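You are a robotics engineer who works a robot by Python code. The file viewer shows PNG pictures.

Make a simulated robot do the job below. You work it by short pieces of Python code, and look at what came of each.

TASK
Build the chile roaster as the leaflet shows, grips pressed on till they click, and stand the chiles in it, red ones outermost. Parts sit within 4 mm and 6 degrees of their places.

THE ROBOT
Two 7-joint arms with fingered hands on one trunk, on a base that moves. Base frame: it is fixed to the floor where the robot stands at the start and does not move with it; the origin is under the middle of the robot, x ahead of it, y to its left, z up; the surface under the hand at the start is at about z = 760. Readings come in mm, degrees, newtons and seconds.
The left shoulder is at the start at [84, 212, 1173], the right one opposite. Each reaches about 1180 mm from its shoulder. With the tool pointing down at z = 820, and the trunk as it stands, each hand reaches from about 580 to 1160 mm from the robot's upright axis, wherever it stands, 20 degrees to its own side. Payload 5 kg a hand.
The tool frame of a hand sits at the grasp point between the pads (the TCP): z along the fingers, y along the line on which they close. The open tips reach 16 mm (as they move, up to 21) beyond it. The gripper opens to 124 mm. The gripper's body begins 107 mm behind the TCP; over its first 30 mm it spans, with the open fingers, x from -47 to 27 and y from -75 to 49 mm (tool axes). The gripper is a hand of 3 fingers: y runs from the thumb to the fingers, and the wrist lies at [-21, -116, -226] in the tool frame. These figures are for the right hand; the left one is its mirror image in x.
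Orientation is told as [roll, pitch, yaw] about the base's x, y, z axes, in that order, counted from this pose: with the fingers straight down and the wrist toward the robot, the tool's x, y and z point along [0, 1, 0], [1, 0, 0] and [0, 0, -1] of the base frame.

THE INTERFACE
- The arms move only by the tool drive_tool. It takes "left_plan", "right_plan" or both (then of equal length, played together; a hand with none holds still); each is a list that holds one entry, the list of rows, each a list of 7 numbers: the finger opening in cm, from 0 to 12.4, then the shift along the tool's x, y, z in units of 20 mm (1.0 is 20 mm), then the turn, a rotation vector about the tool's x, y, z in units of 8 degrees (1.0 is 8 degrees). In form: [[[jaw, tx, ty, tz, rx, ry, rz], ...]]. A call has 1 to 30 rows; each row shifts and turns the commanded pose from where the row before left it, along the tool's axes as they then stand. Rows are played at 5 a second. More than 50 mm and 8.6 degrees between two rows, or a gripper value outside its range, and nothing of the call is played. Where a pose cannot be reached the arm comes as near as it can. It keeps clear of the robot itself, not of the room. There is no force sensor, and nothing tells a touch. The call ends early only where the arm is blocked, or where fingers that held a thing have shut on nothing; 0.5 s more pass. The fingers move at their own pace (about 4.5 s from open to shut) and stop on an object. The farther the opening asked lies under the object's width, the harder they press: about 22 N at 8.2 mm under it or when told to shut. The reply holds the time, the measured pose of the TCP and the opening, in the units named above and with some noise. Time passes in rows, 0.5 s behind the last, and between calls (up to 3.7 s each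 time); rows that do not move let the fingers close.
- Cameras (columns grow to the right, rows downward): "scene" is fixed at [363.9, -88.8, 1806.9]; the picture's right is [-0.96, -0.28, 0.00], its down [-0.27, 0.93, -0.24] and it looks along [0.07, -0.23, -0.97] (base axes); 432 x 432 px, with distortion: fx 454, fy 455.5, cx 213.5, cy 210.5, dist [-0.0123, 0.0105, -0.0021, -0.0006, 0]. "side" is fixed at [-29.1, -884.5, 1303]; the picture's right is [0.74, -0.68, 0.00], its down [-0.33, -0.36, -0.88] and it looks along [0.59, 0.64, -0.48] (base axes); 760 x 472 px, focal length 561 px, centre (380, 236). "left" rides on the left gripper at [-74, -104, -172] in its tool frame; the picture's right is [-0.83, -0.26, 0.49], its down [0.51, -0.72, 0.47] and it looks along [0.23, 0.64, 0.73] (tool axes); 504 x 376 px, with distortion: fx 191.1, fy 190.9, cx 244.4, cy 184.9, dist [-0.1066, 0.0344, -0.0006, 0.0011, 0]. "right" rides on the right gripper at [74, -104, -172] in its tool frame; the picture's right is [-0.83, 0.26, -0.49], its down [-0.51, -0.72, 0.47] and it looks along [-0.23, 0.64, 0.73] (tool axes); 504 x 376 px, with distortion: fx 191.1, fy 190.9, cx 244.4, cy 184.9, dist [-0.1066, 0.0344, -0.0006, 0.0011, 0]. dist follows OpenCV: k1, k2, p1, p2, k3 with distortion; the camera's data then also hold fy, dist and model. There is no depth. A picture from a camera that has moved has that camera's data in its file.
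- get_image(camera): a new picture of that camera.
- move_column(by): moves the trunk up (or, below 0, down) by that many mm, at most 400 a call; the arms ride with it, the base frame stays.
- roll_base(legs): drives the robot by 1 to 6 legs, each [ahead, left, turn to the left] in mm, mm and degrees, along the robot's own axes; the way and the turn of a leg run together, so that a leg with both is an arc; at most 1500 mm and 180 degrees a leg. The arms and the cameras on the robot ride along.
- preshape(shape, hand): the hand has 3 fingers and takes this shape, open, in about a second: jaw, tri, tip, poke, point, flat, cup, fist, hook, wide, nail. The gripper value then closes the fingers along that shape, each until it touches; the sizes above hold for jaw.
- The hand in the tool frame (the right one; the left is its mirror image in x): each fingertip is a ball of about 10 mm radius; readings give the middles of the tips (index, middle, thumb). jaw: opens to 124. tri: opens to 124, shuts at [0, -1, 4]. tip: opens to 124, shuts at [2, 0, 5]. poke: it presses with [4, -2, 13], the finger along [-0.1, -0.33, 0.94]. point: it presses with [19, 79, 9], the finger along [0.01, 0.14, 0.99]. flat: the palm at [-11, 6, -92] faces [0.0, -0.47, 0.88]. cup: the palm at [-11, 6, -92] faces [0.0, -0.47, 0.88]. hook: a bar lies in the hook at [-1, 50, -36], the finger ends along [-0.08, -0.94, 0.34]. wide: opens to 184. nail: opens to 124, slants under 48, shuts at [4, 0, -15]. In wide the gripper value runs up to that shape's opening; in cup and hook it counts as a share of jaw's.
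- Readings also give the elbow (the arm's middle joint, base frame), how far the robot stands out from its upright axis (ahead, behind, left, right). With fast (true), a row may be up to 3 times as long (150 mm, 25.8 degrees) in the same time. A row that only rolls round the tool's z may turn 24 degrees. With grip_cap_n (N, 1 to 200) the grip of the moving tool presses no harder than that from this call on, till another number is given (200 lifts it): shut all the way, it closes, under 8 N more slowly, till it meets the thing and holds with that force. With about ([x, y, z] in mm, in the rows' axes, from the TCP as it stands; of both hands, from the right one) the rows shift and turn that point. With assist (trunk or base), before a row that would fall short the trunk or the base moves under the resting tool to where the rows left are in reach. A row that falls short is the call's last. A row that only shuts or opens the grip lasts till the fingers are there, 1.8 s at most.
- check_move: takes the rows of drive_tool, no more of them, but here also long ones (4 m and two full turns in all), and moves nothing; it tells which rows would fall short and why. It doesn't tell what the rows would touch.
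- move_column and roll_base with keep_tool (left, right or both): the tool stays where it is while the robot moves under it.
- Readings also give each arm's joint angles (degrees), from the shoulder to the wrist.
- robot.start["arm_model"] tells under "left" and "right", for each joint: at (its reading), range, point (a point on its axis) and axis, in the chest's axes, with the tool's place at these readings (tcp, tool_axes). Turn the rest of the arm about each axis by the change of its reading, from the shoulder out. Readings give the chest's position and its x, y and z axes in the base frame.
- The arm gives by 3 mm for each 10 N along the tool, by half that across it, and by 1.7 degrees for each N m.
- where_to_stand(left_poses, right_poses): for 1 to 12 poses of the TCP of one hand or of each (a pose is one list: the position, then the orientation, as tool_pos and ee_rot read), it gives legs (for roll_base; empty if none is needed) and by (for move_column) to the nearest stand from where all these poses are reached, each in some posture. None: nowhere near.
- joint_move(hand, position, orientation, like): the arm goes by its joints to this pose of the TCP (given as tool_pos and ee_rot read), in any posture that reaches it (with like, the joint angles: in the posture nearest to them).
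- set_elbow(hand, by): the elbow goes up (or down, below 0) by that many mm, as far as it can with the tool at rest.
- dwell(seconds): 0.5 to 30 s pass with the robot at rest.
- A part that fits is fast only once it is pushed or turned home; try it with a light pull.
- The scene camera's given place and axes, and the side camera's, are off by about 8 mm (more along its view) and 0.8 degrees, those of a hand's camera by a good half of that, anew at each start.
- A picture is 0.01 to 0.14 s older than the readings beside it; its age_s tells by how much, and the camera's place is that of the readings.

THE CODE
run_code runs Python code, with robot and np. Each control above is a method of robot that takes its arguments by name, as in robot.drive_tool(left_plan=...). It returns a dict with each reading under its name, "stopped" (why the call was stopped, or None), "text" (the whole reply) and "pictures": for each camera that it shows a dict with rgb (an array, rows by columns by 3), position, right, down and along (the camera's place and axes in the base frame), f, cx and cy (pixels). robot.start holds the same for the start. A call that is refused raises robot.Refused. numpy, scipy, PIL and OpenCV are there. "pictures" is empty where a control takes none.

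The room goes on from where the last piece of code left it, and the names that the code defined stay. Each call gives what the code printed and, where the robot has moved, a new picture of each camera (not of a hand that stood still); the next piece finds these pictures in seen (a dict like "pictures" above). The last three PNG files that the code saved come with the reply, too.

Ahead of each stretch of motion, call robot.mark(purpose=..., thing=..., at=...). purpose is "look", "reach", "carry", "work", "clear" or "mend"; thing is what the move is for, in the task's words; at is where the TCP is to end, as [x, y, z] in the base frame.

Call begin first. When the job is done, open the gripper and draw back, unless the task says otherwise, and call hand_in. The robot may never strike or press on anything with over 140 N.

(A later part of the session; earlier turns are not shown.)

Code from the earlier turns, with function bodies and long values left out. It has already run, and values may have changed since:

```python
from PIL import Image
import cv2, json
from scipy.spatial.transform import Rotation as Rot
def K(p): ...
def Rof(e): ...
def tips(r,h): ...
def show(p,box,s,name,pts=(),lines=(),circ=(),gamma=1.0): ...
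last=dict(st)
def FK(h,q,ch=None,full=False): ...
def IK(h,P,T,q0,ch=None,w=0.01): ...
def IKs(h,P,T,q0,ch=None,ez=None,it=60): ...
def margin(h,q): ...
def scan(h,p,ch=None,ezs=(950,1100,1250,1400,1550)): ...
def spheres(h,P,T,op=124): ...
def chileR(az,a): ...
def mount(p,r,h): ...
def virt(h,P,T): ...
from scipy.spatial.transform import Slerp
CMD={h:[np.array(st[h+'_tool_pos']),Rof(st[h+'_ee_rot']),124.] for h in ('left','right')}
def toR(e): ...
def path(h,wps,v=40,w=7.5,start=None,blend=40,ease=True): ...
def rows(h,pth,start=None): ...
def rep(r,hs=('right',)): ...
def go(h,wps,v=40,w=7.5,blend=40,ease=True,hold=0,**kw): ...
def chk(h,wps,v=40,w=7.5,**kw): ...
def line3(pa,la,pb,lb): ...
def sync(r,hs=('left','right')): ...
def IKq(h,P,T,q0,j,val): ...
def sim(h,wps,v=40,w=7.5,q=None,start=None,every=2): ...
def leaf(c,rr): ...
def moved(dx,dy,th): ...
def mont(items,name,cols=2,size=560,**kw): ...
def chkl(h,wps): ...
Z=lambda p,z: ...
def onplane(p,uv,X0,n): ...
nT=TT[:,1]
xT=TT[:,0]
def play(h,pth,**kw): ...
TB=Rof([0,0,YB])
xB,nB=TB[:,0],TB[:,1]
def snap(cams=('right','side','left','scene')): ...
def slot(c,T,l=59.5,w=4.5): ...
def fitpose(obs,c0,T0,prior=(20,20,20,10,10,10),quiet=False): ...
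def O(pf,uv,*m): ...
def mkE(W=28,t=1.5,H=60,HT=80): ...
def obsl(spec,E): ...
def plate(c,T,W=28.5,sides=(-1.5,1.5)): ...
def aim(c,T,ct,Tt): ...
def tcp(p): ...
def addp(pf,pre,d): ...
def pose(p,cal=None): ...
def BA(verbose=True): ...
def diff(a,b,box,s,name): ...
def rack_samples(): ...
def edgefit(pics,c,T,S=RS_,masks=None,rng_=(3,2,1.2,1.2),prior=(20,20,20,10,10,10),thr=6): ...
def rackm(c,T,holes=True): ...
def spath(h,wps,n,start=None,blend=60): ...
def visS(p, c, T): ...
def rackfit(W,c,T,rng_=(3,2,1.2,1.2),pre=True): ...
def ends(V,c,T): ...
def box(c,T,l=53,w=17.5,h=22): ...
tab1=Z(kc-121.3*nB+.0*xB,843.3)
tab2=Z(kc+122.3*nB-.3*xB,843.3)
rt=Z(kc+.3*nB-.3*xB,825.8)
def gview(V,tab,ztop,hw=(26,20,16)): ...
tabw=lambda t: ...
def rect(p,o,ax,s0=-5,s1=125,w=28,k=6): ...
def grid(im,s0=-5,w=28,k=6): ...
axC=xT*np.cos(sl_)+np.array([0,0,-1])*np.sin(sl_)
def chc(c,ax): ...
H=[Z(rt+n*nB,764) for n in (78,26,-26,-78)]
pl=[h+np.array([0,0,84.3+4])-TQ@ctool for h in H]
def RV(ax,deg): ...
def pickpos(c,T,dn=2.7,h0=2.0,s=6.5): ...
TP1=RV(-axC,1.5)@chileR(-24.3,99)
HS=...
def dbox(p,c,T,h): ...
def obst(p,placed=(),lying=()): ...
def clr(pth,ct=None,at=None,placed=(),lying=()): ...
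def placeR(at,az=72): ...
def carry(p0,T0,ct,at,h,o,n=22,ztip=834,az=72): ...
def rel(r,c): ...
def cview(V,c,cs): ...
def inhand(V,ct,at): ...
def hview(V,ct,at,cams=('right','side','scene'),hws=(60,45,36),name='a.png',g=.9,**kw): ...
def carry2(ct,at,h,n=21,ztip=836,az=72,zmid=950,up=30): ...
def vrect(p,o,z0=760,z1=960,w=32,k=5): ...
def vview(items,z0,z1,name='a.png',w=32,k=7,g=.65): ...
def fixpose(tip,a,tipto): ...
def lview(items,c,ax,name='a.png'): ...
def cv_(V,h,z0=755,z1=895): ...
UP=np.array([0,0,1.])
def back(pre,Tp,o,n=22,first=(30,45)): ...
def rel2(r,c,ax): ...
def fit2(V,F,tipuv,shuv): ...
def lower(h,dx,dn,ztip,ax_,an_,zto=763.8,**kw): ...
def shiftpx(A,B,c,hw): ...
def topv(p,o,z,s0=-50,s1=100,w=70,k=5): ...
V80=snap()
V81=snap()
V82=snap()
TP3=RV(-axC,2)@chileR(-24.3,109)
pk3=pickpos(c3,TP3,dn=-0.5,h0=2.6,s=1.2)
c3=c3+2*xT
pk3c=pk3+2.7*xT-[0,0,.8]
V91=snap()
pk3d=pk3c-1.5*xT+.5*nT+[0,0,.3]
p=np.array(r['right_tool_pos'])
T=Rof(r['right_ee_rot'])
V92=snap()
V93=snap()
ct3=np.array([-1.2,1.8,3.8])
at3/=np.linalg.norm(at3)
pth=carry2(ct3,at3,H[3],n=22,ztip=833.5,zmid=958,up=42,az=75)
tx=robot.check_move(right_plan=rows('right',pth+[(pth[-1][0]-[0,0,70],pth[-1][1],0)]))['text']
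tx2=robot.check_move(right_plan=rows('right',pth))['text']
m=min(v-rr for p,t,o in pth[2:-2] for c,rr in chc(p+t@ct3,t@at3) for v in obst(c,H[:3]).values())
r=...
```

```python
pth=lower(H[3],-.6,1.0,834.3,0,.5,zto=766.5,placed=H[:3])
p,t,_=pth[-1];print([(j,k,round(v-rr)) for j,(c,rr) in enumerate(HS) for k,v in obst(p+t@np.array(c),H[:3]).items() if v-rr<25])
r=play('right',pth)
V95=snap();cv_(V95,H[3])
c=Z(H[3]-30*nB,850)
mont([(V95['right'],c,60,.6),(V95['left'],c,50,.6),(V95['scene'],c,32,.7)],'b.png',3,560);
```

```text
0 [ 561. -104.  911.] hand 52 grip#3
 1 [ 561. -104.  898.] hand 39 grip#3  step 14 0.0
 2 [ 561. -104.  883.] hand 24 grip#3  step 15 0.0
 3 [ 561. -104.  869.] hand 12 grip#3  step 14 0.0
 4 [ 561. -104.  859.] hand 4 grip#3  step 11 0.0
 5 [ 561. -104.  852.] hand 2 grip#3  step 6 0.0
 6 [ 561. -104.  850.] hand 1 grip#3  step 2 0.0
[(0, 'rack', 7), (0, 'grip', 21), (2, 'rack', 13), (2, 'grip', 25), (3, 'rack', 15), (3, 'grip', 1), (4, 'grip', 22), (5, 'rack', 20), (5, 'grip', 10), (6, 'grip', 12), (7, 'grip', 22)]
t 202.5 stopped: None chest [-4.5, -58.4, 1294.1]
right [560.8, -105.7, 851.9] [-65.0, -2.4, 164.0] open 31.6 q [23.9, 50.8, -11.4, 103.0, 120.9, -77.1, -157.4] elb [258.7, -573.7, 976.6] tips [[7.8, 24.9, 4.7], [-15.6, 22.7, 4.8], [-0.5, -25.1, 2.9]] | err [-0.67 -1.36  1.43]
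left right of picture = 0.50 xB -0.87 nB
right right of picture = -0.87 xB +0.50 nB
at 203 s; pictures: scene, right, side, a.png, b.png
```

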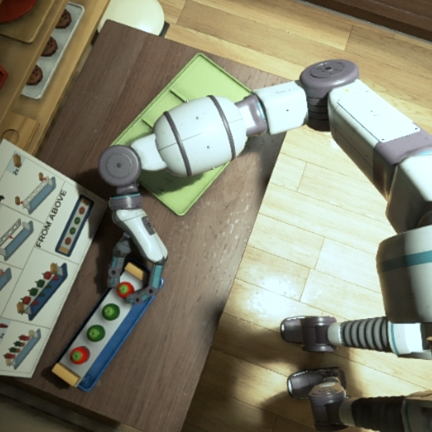

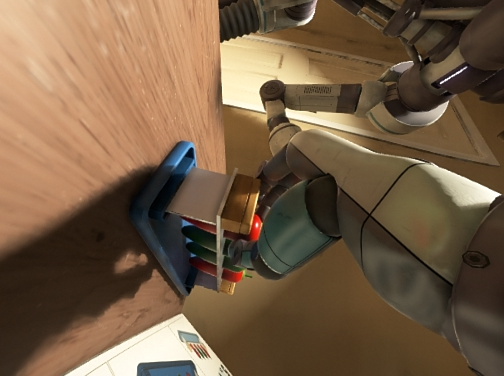

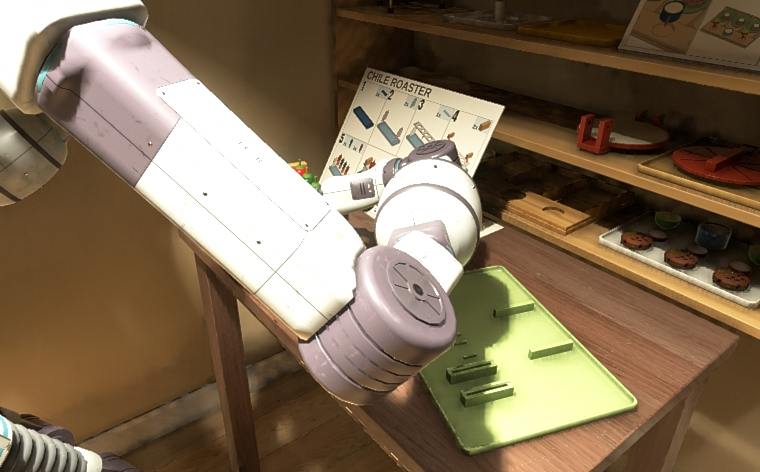

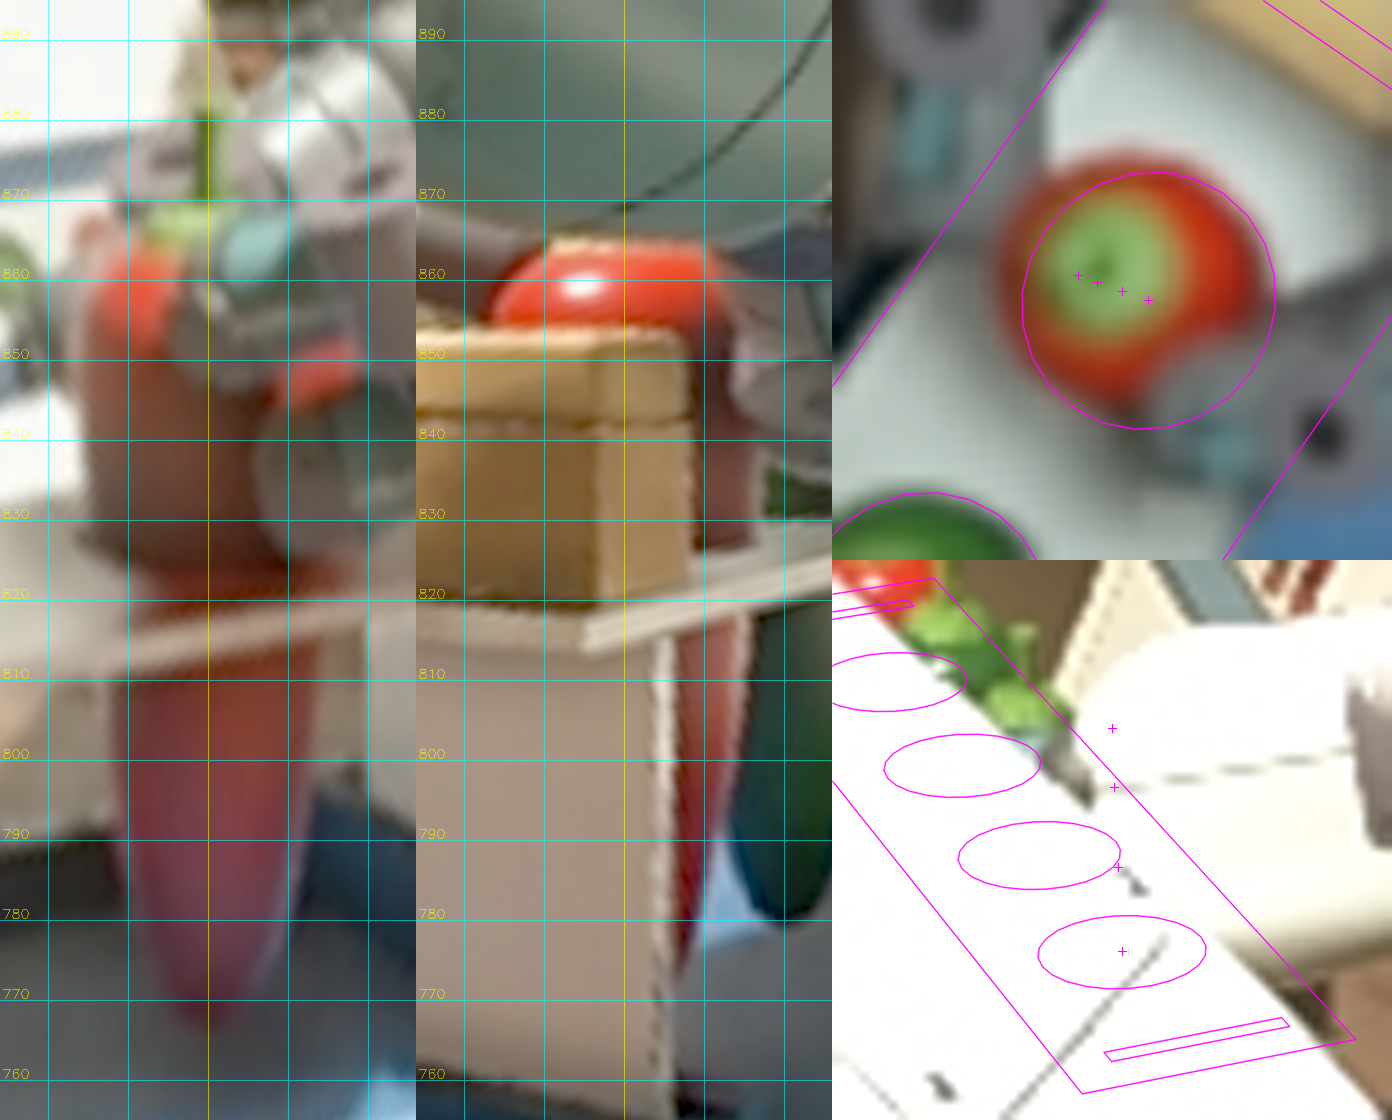

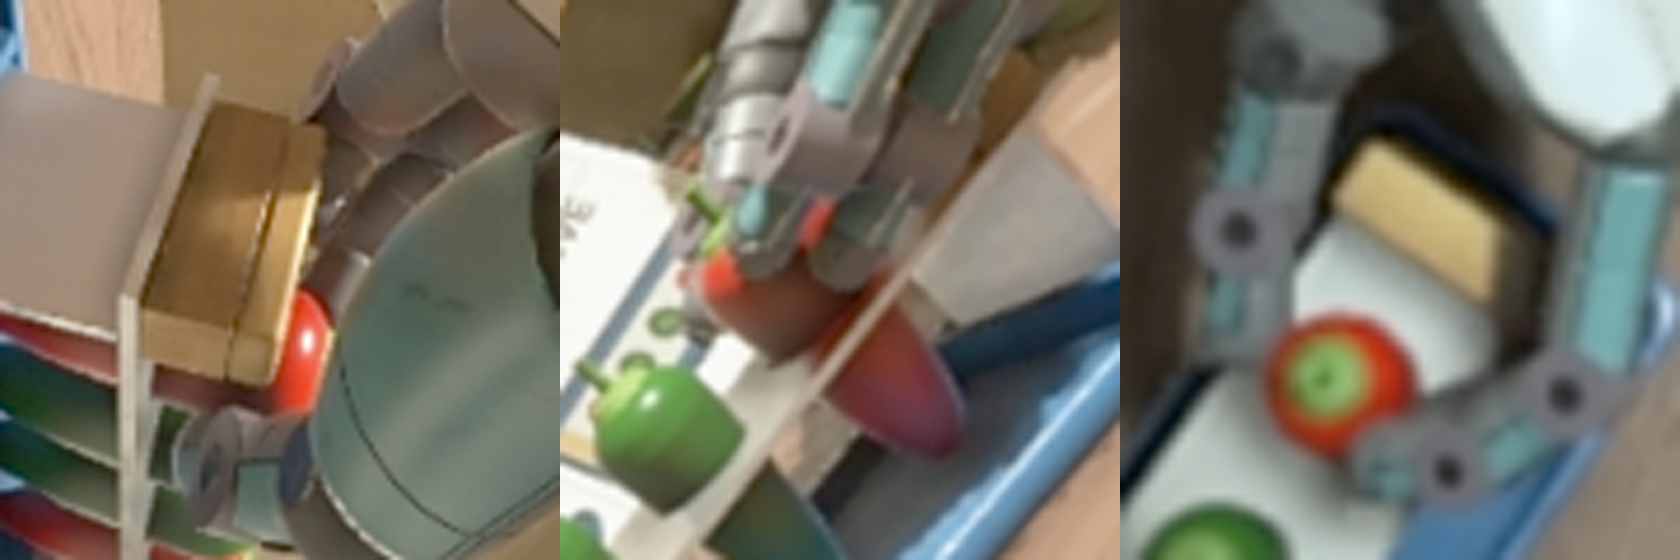

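```python
P,T,_=CMD['right']
P2=P-[0,0,3.3]+.4*nB
r=play('right',[(P2+[0,0,1.2],T,0),(P2,T,0)])
V96=snap();cv_(V96,H[3])
```

```text
t 203.2 stopped: None chest [-4.6, -58.4, 1294.1]
right [560.2, -102.9, 847.6] [-65.0, -2.4, 163.9] open 31.0 q [23.9, 50.7, -11.5, 102.8, 120.8, -77.1, -157.5] elb [257.6, -575.0, 976.5] tips [[7.6, 24.0, 4.5], [-15.6, 22.7, 4.8], [-1.2, -26.2, 2.3]] | err [-1.39  1.06  0.43]
left right of picture = 0.50 xB -0.87 nB
right right of picture = -0.87 xB +0.50 nB
at 203 s; pictures: scene, side, a.png
```

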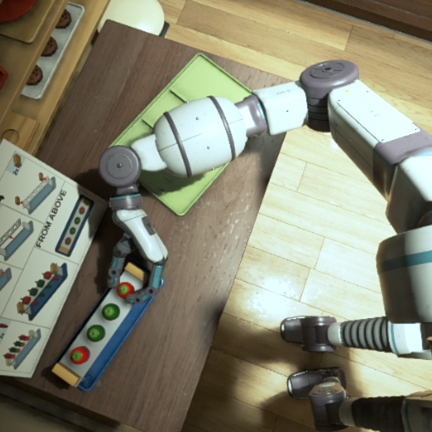

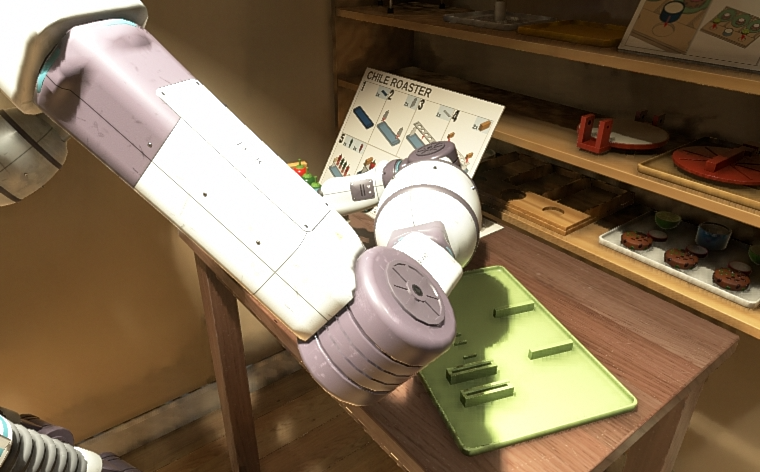

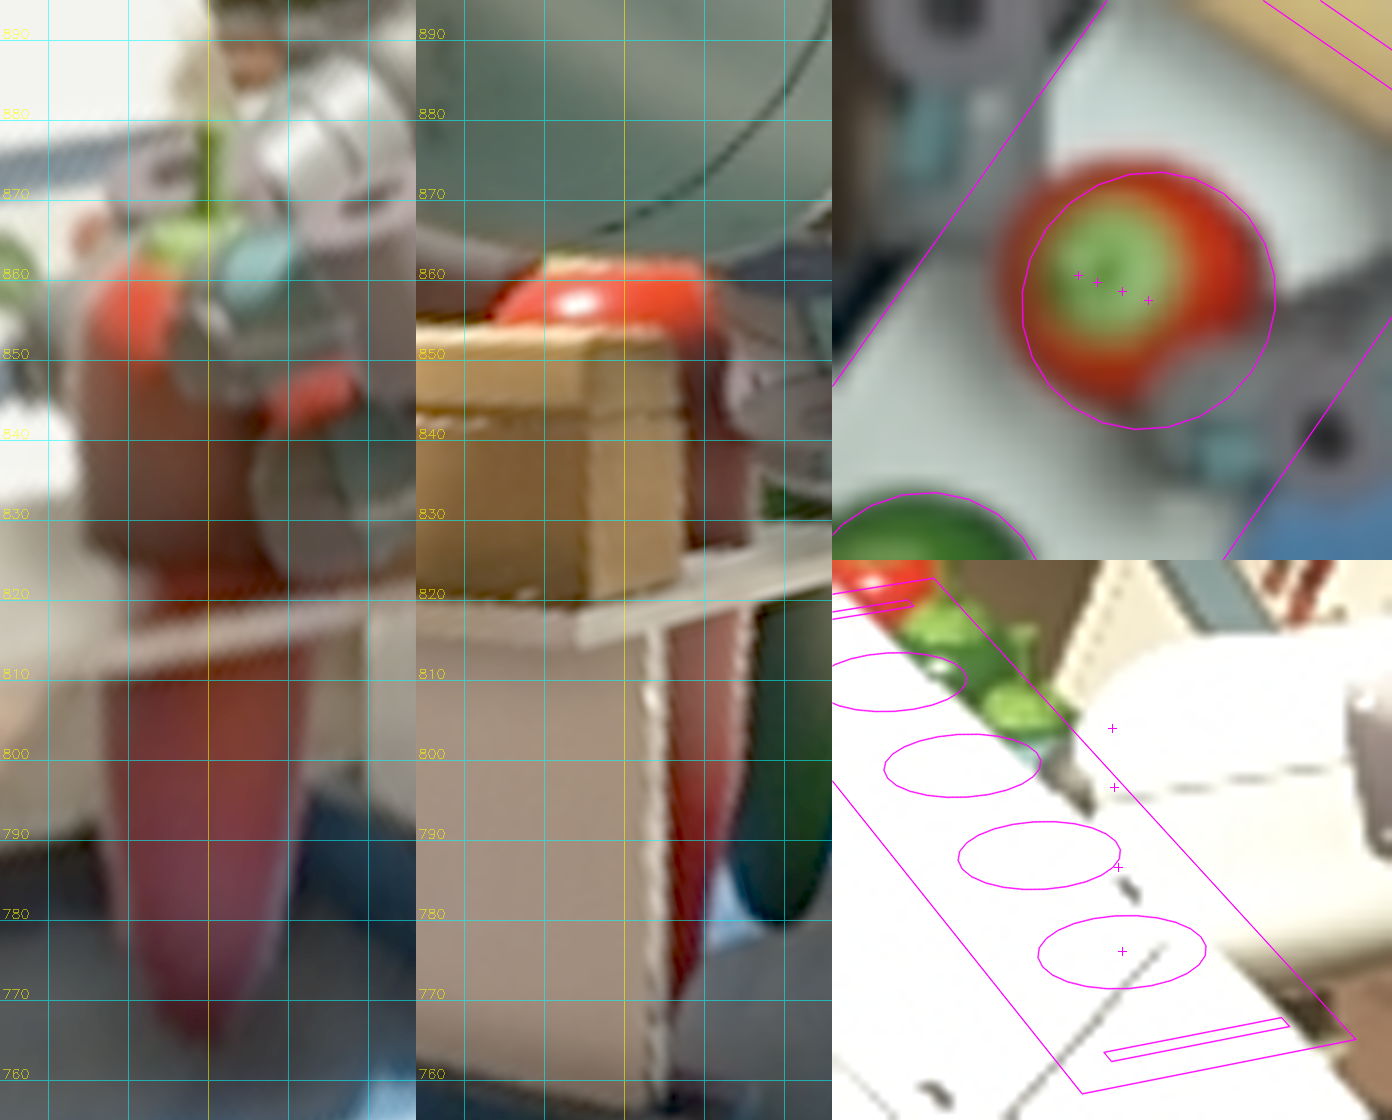

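```python
robot.mark(purpose='clear',thing='second red chile',at=[float(x) for x in P2-14*nB+[0,0,60]])
r=play('right',[(P2,T,44)])
V97=snap();cv_(V97,H[3])
```

```text
t 204.6 stopped: None chest [-4.6, -58.4, 1294.1]
right [560.3, -102.9, 847.7] [-65.1, -2.3, 163.8] open 42.7 q [23.9, 50.7, -11.5, 102.8, 120.8, -77.1, -157.5] elb [257.6, -575.0, 976.5] tips [[8.4, 31.8, 4.5], [-15.9, 30.8, 5.7], [-0.9, -32.0, 2.8]] | err [-1.29  1.06  0.53]
left right of picture = 0.50 xB -0.87 nB
right right of picture = -0.87 xB +0.50 nB
at 205 s; pictures: scene, right, side, a.png
```

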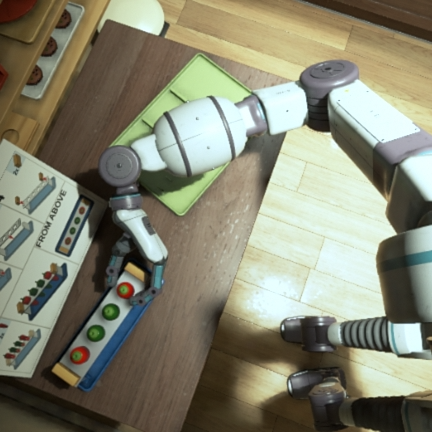

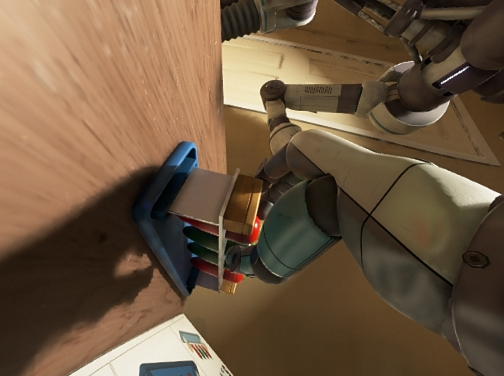

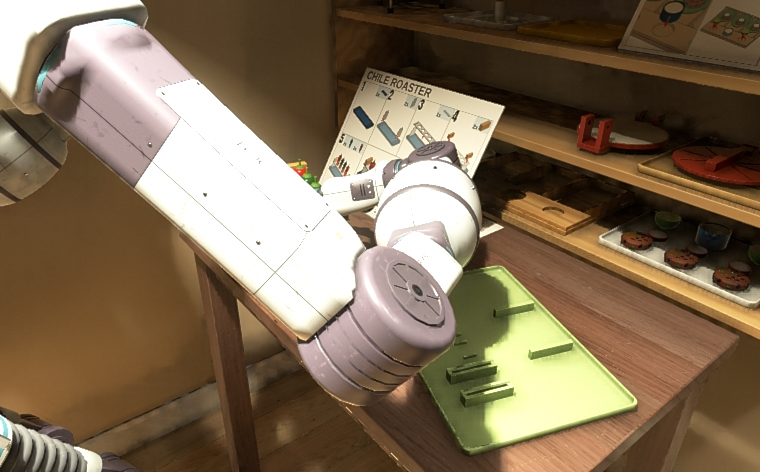

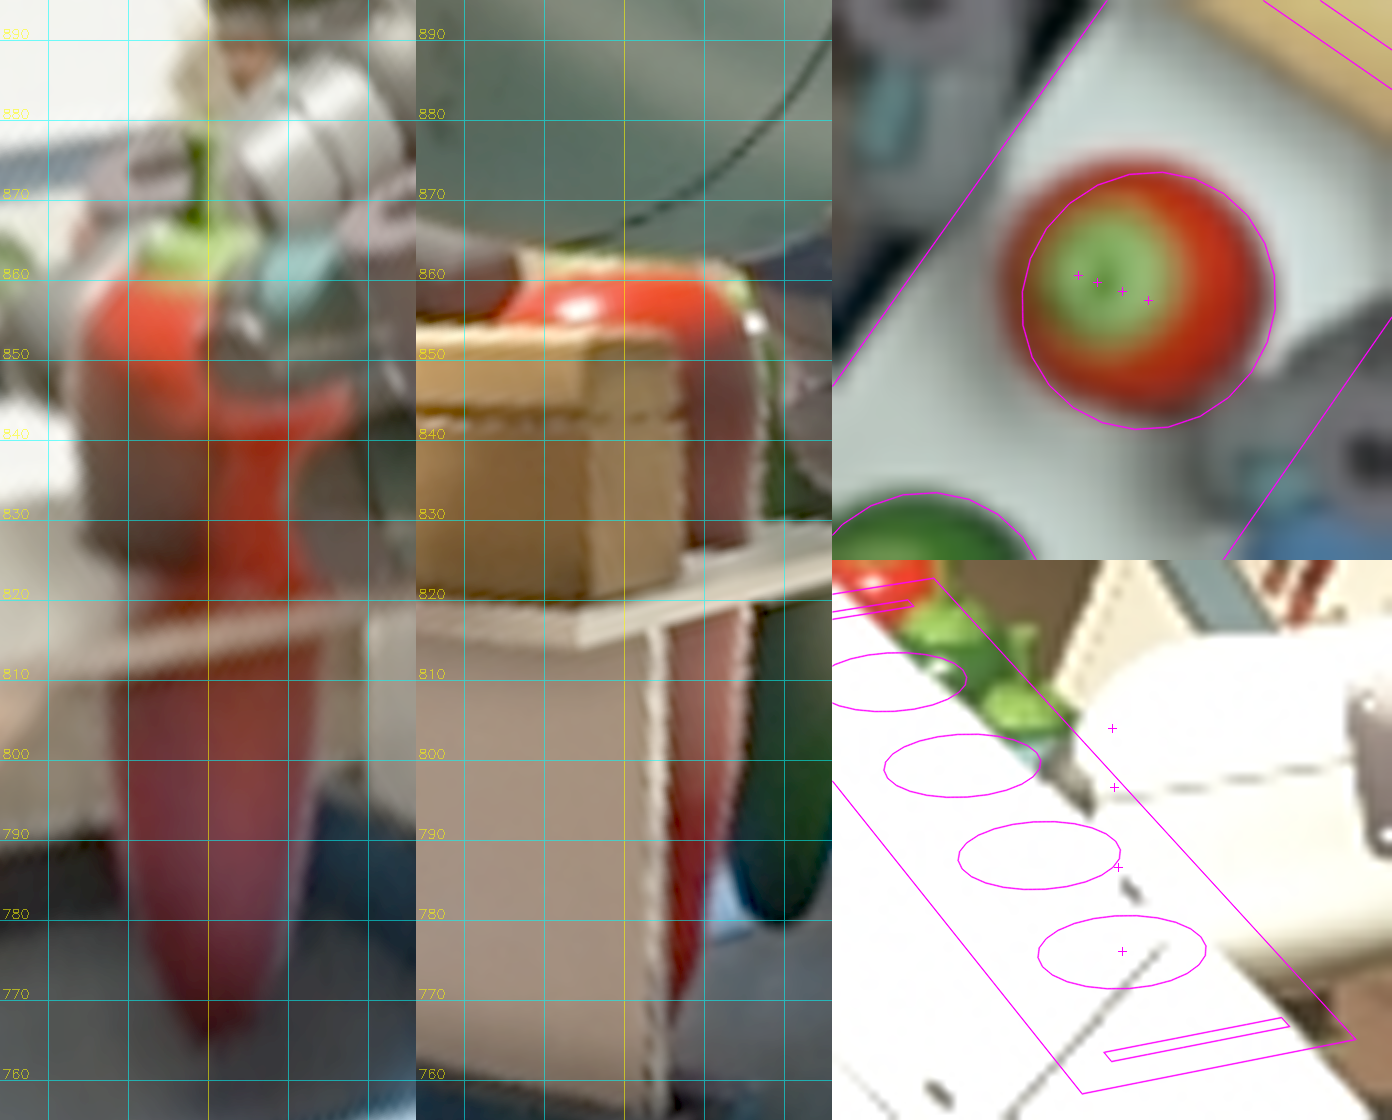

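```python
p0,T0,_=CMD['right'];sl=Slerp([0,1],Rot.from_matrix([T0,TP1]))
pe=Z(p0-170*nB-40*xB,950)
pth=spath('right',[(p0+[0,0,45],T0,60),(p0-25*nB+[0,0,75],sl(.06).as_matrix(),70),(pe,sl(.4).as_matrix(),80)],11,blend=20)
pth=[(p,t,min(80,52+5*i)) for i,(p,t,o) in enumerate(pth)]
clr(pth,placed=H)
tx=robot.check_move(right_plan=rows('right',pth))['text'];print(tx)
if tx.startswith('every'):
    robot.mark(purpose='clear',thing='chile roaster',at=[float(x) for x in pe])
    r=play('right',pth)
    V98=snap()
    vview([(V98['left'],h) for h in H],750,895,name='b.png',k=7,w=26)
    c=Z(rt,820)
    mont([(V98['left'],c,125,.7),(V98['scene'],c,78,.8),(V98['right'],c,80,.7),(V98['side'],c,65,.8)],'a.png',2,760)
```

```text
0 [ 562. -104.  853.] hand 1 chile#0
 1 [ 562. -104.  871.] hand 4 chile#0  step 18 0.0
 2 [ 560. -110.  897.] hand 19 chile#0  step 26 1.7
 3 [ 554. -131.  920.] hand 41 chile#0  step 32 6.0
 4 [ 553. -157.  928.] hand 60 chile#0  step 27 6.7
 5 [ 551. -184.  933.] hand 74 grip#0  step 28 7.2
 6 [ 550. -210.  937.] hand 89 grip#0  step 27 6.8
 7 [ 549. -238.  943.] hand 108 grip#0  step 28 7.2
 8 [ 548. -260.  947.] hand 124 grip#0  step 22 5.6
 9 [ 547. -273.  949.] hand 134 grip#0  step 14 3.6
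10 [ 547. -278.  950.] hand 138 grip#0  step 5 1.2
every row is in reach
right fingertips at the last pose, as now bent (base frame): [[525.0, -254.0, 952.0], [544.0, -246.0, 966.0], [566.0, -301.0, 939.0]]
t 207.2 stopped: None chest [-4.4, -58.5, 1293.8]
right [545.6, -278.1, 951.6] [-36.5, -18.7, 125.7] open 78.5 q [-15.6, 64.8, 30.3, 115.5, 130.9, -64.2, -116.8] elb [161.6, -689.5, 1119.5] tips [[8.4, 49.9, 4.4], [-15.6, 49.5, 4.9], [0.4, -51.1, 2.9]] | err [-1.5 -0.1  1.6]
left right of picture = 0.13 xB -0.99 nB
left right of picture = 0.27 xB -0.96 nB
left right of picture = 0.39 xB -0.92 nB
left right of picture = 0.50 xB -0.87 nB
at 207 s; pictures: scene, right, side, b.png, a.png
```

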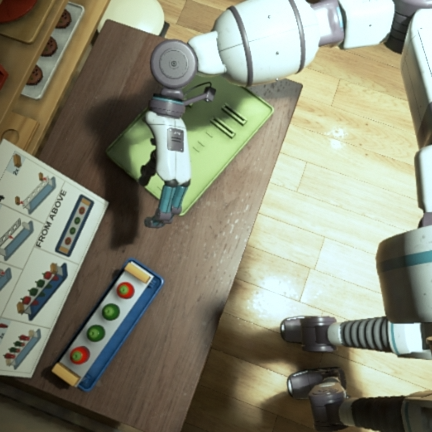

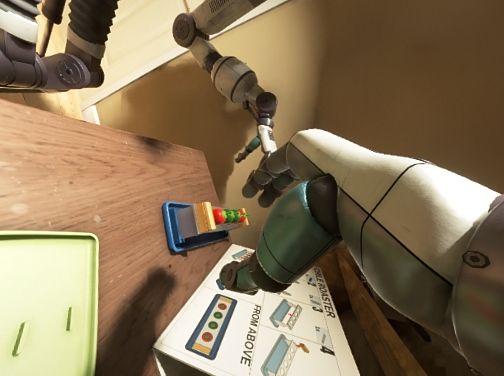

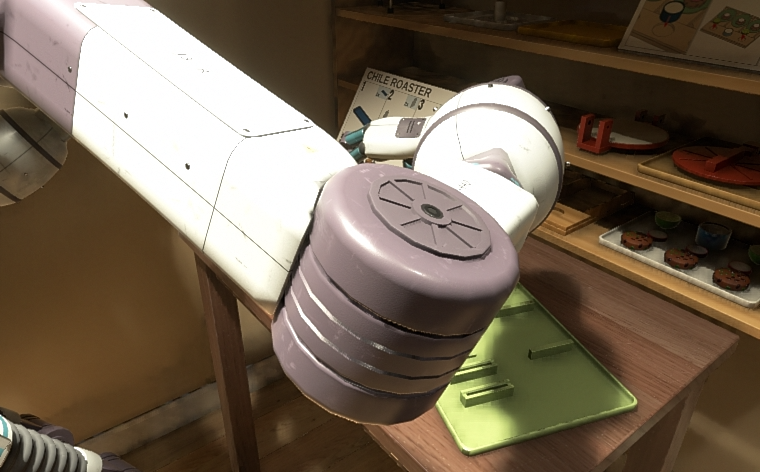

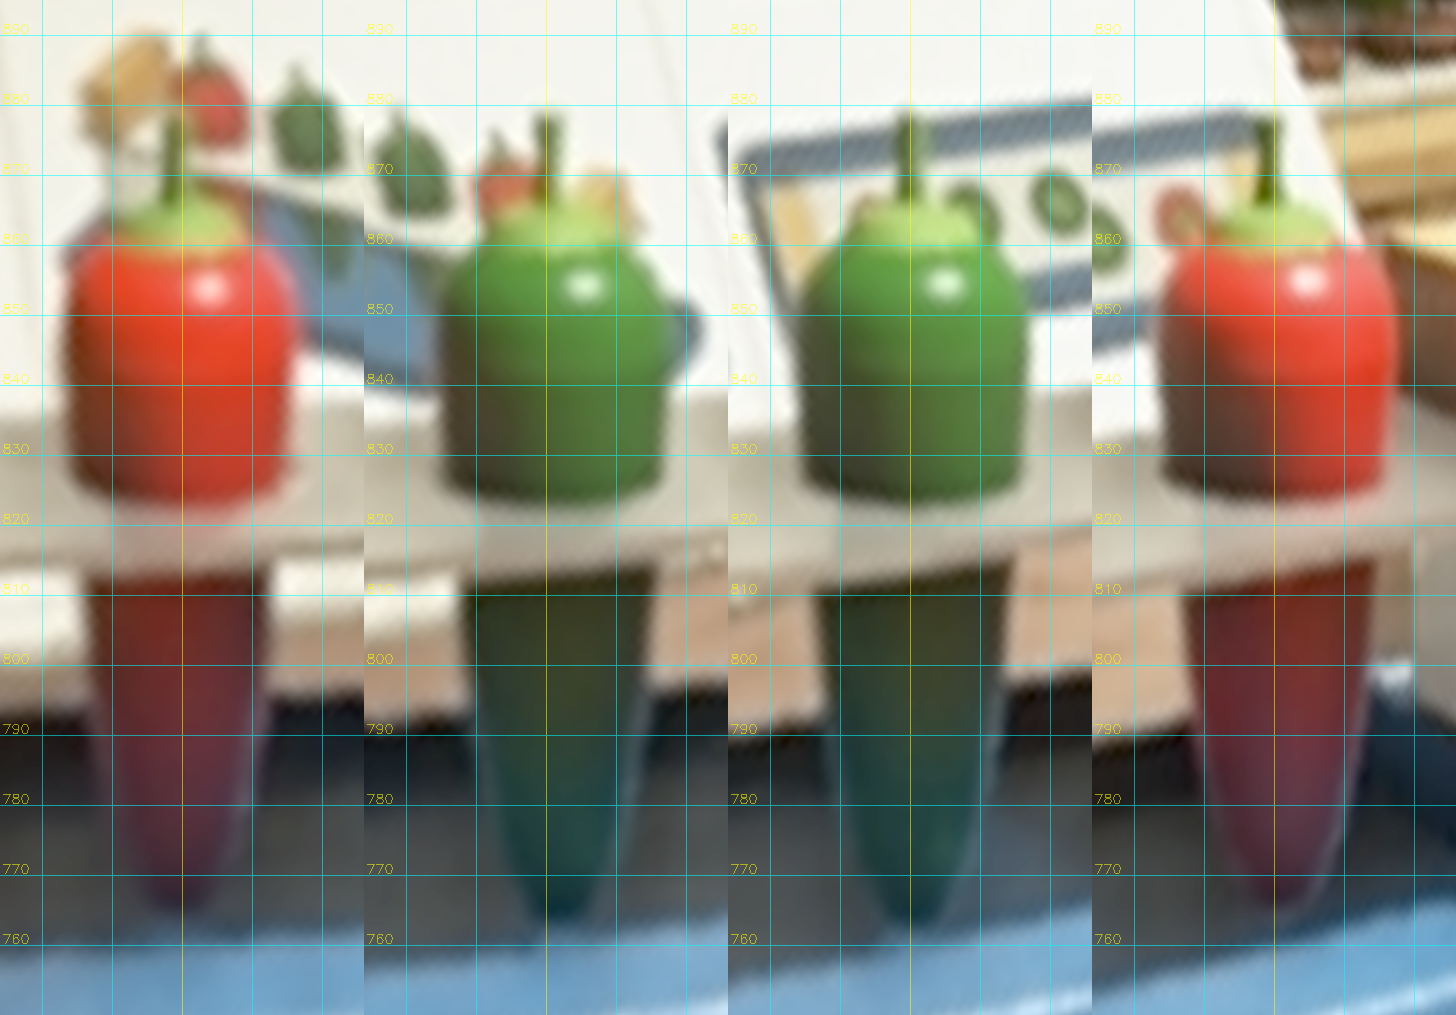

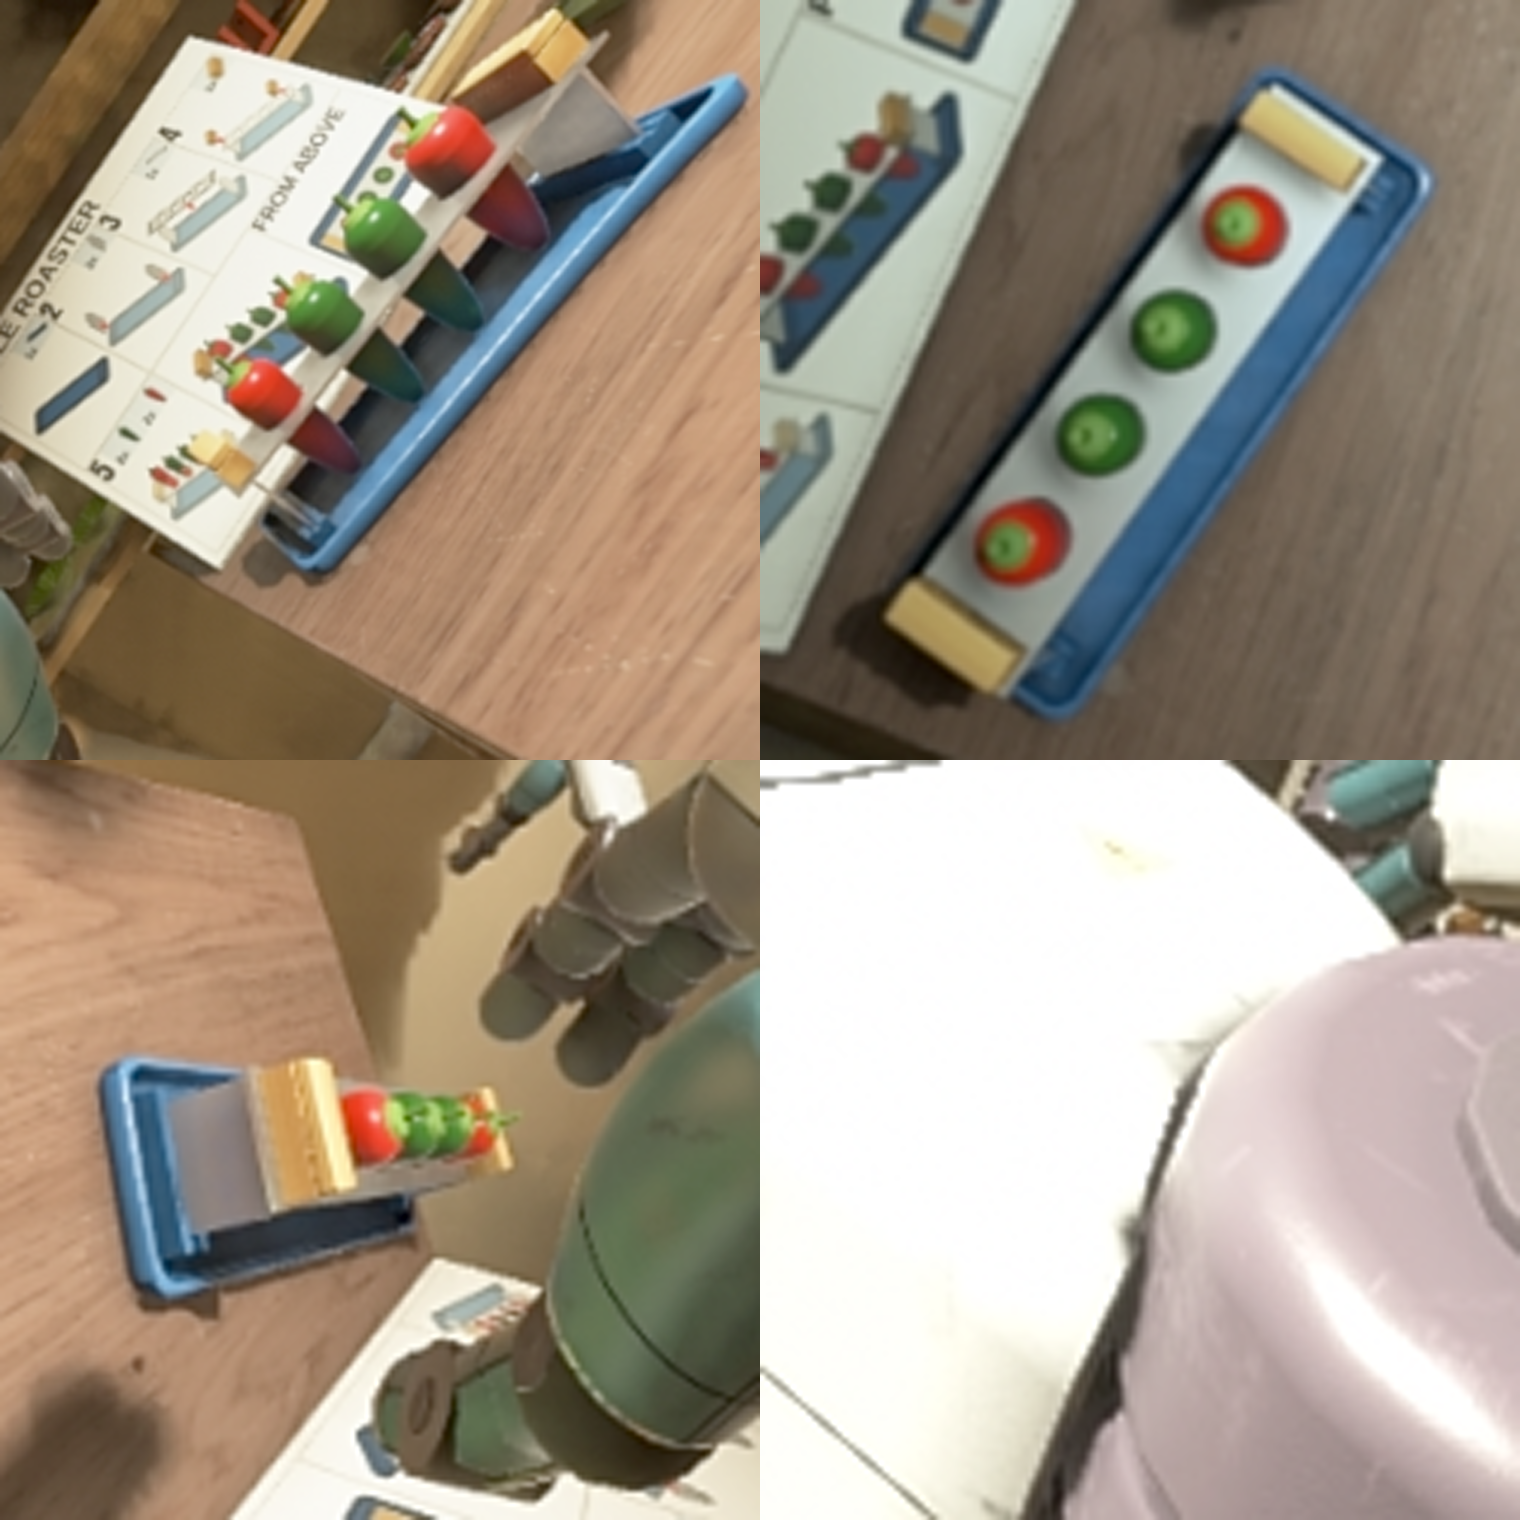

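```python
L=rackm(rt,TB)+box(Z(tab1,849),TB,54,18)+box(Z(tab2,849),TB,54,18)
mont([(V98['scene'],Z(rt,820),78,.8),(V98['left'],Z(rt,820),110,.7)],'a.png',2,760,lines=L,pts=[Z(h,863) for h in H])
vview([(V98['left'],tab2),(V98['left'],tab1),(V98['right'],tab1)],750,870,name='b.png',k=6,w=44)
s0=robot.start['pictures']['scene']['rgb']
Image.fromarray(cv2.resize(np.hstack([s0,V98['scene']['rgb']]),None,fx=2,fy=2,interpolation=cv2.INTER_CUBIC)).save('c.png')
A={'rgb':s0}
for nm,c in (('tray',np.array([181,210])),('tray2',np.array([266,110])),('leaflet',np.array([78,225])),('base',np.array([160,282]))):
    print(nm,shiftpx(A,V98['scene'],c,10))
print(np.round(np.linalg.norm(tips(last,'left')-Z(tab2,840),axis=1)),np.round(np.linalg.norm(tips(last,'right')-Z(tab1,840),axis=1)))
```

```text
left right of picture = 0.00 xB -1.00 nB
left right of picture = 0.58 xB -0.82 nB
right right of picture = -0.99 xB +0.14 nB
tray [ 5.31 -7.91  0.45]
tray2 None
leaflet [ 0.   -0.01  1.  ]
base [ 0.74 -0.37  0.6 ]
[145. 160. 253.] [159. 162. 200.]
at 207 s; pictures: a.png, b.png, c.png
```

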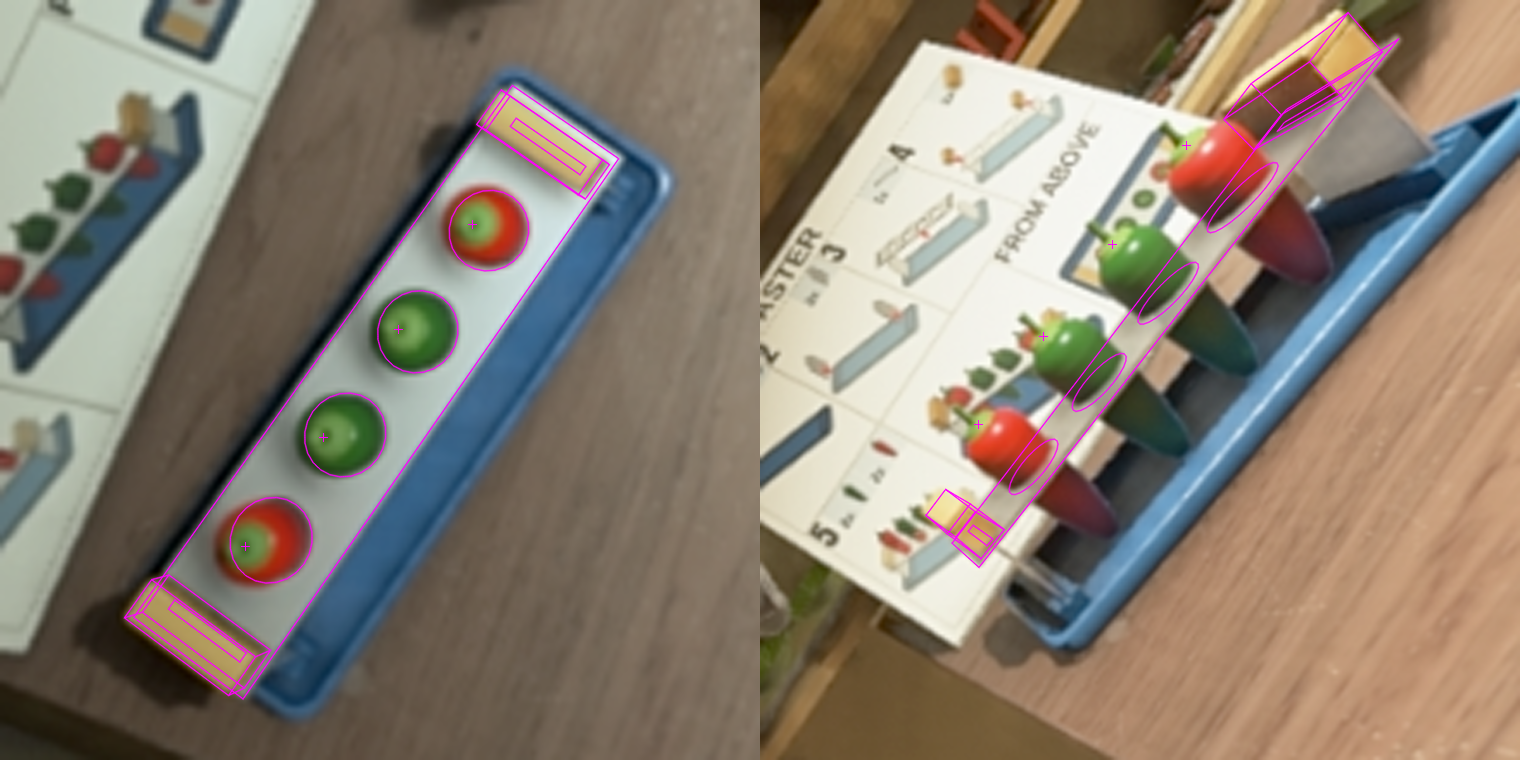

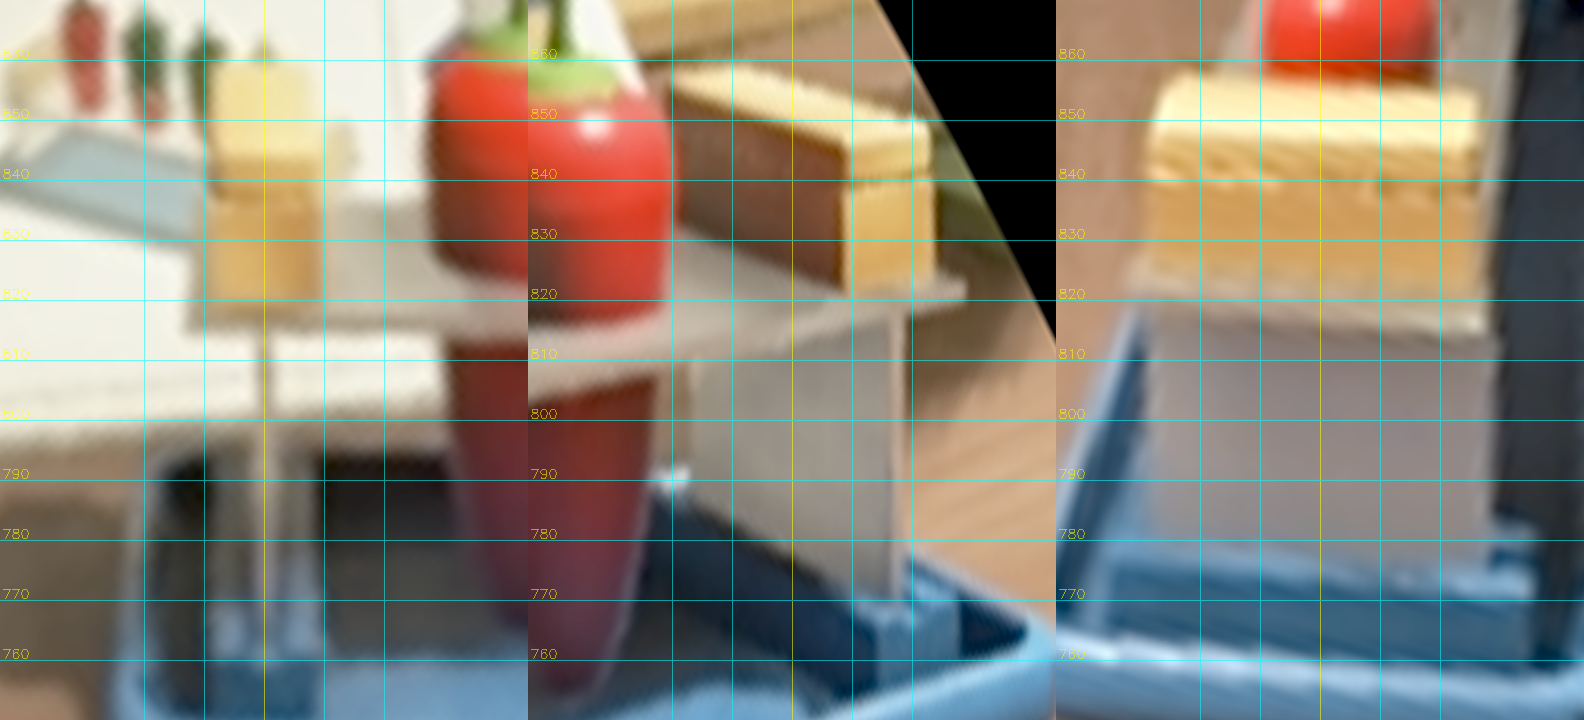

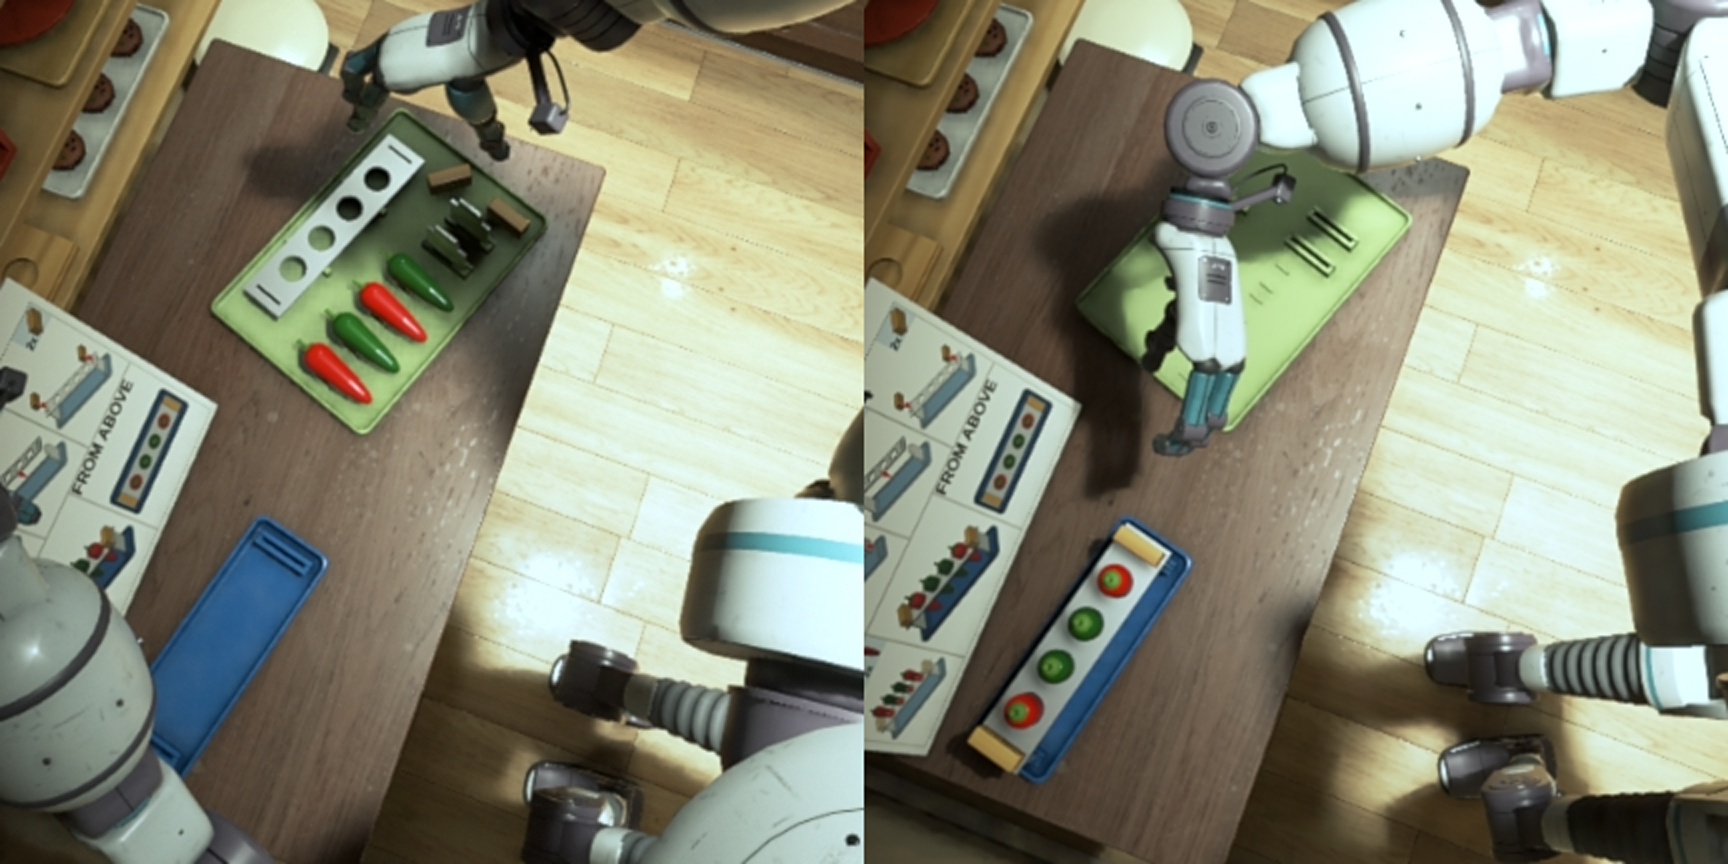

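Request:
hand_in()

```text
Handed in.
```

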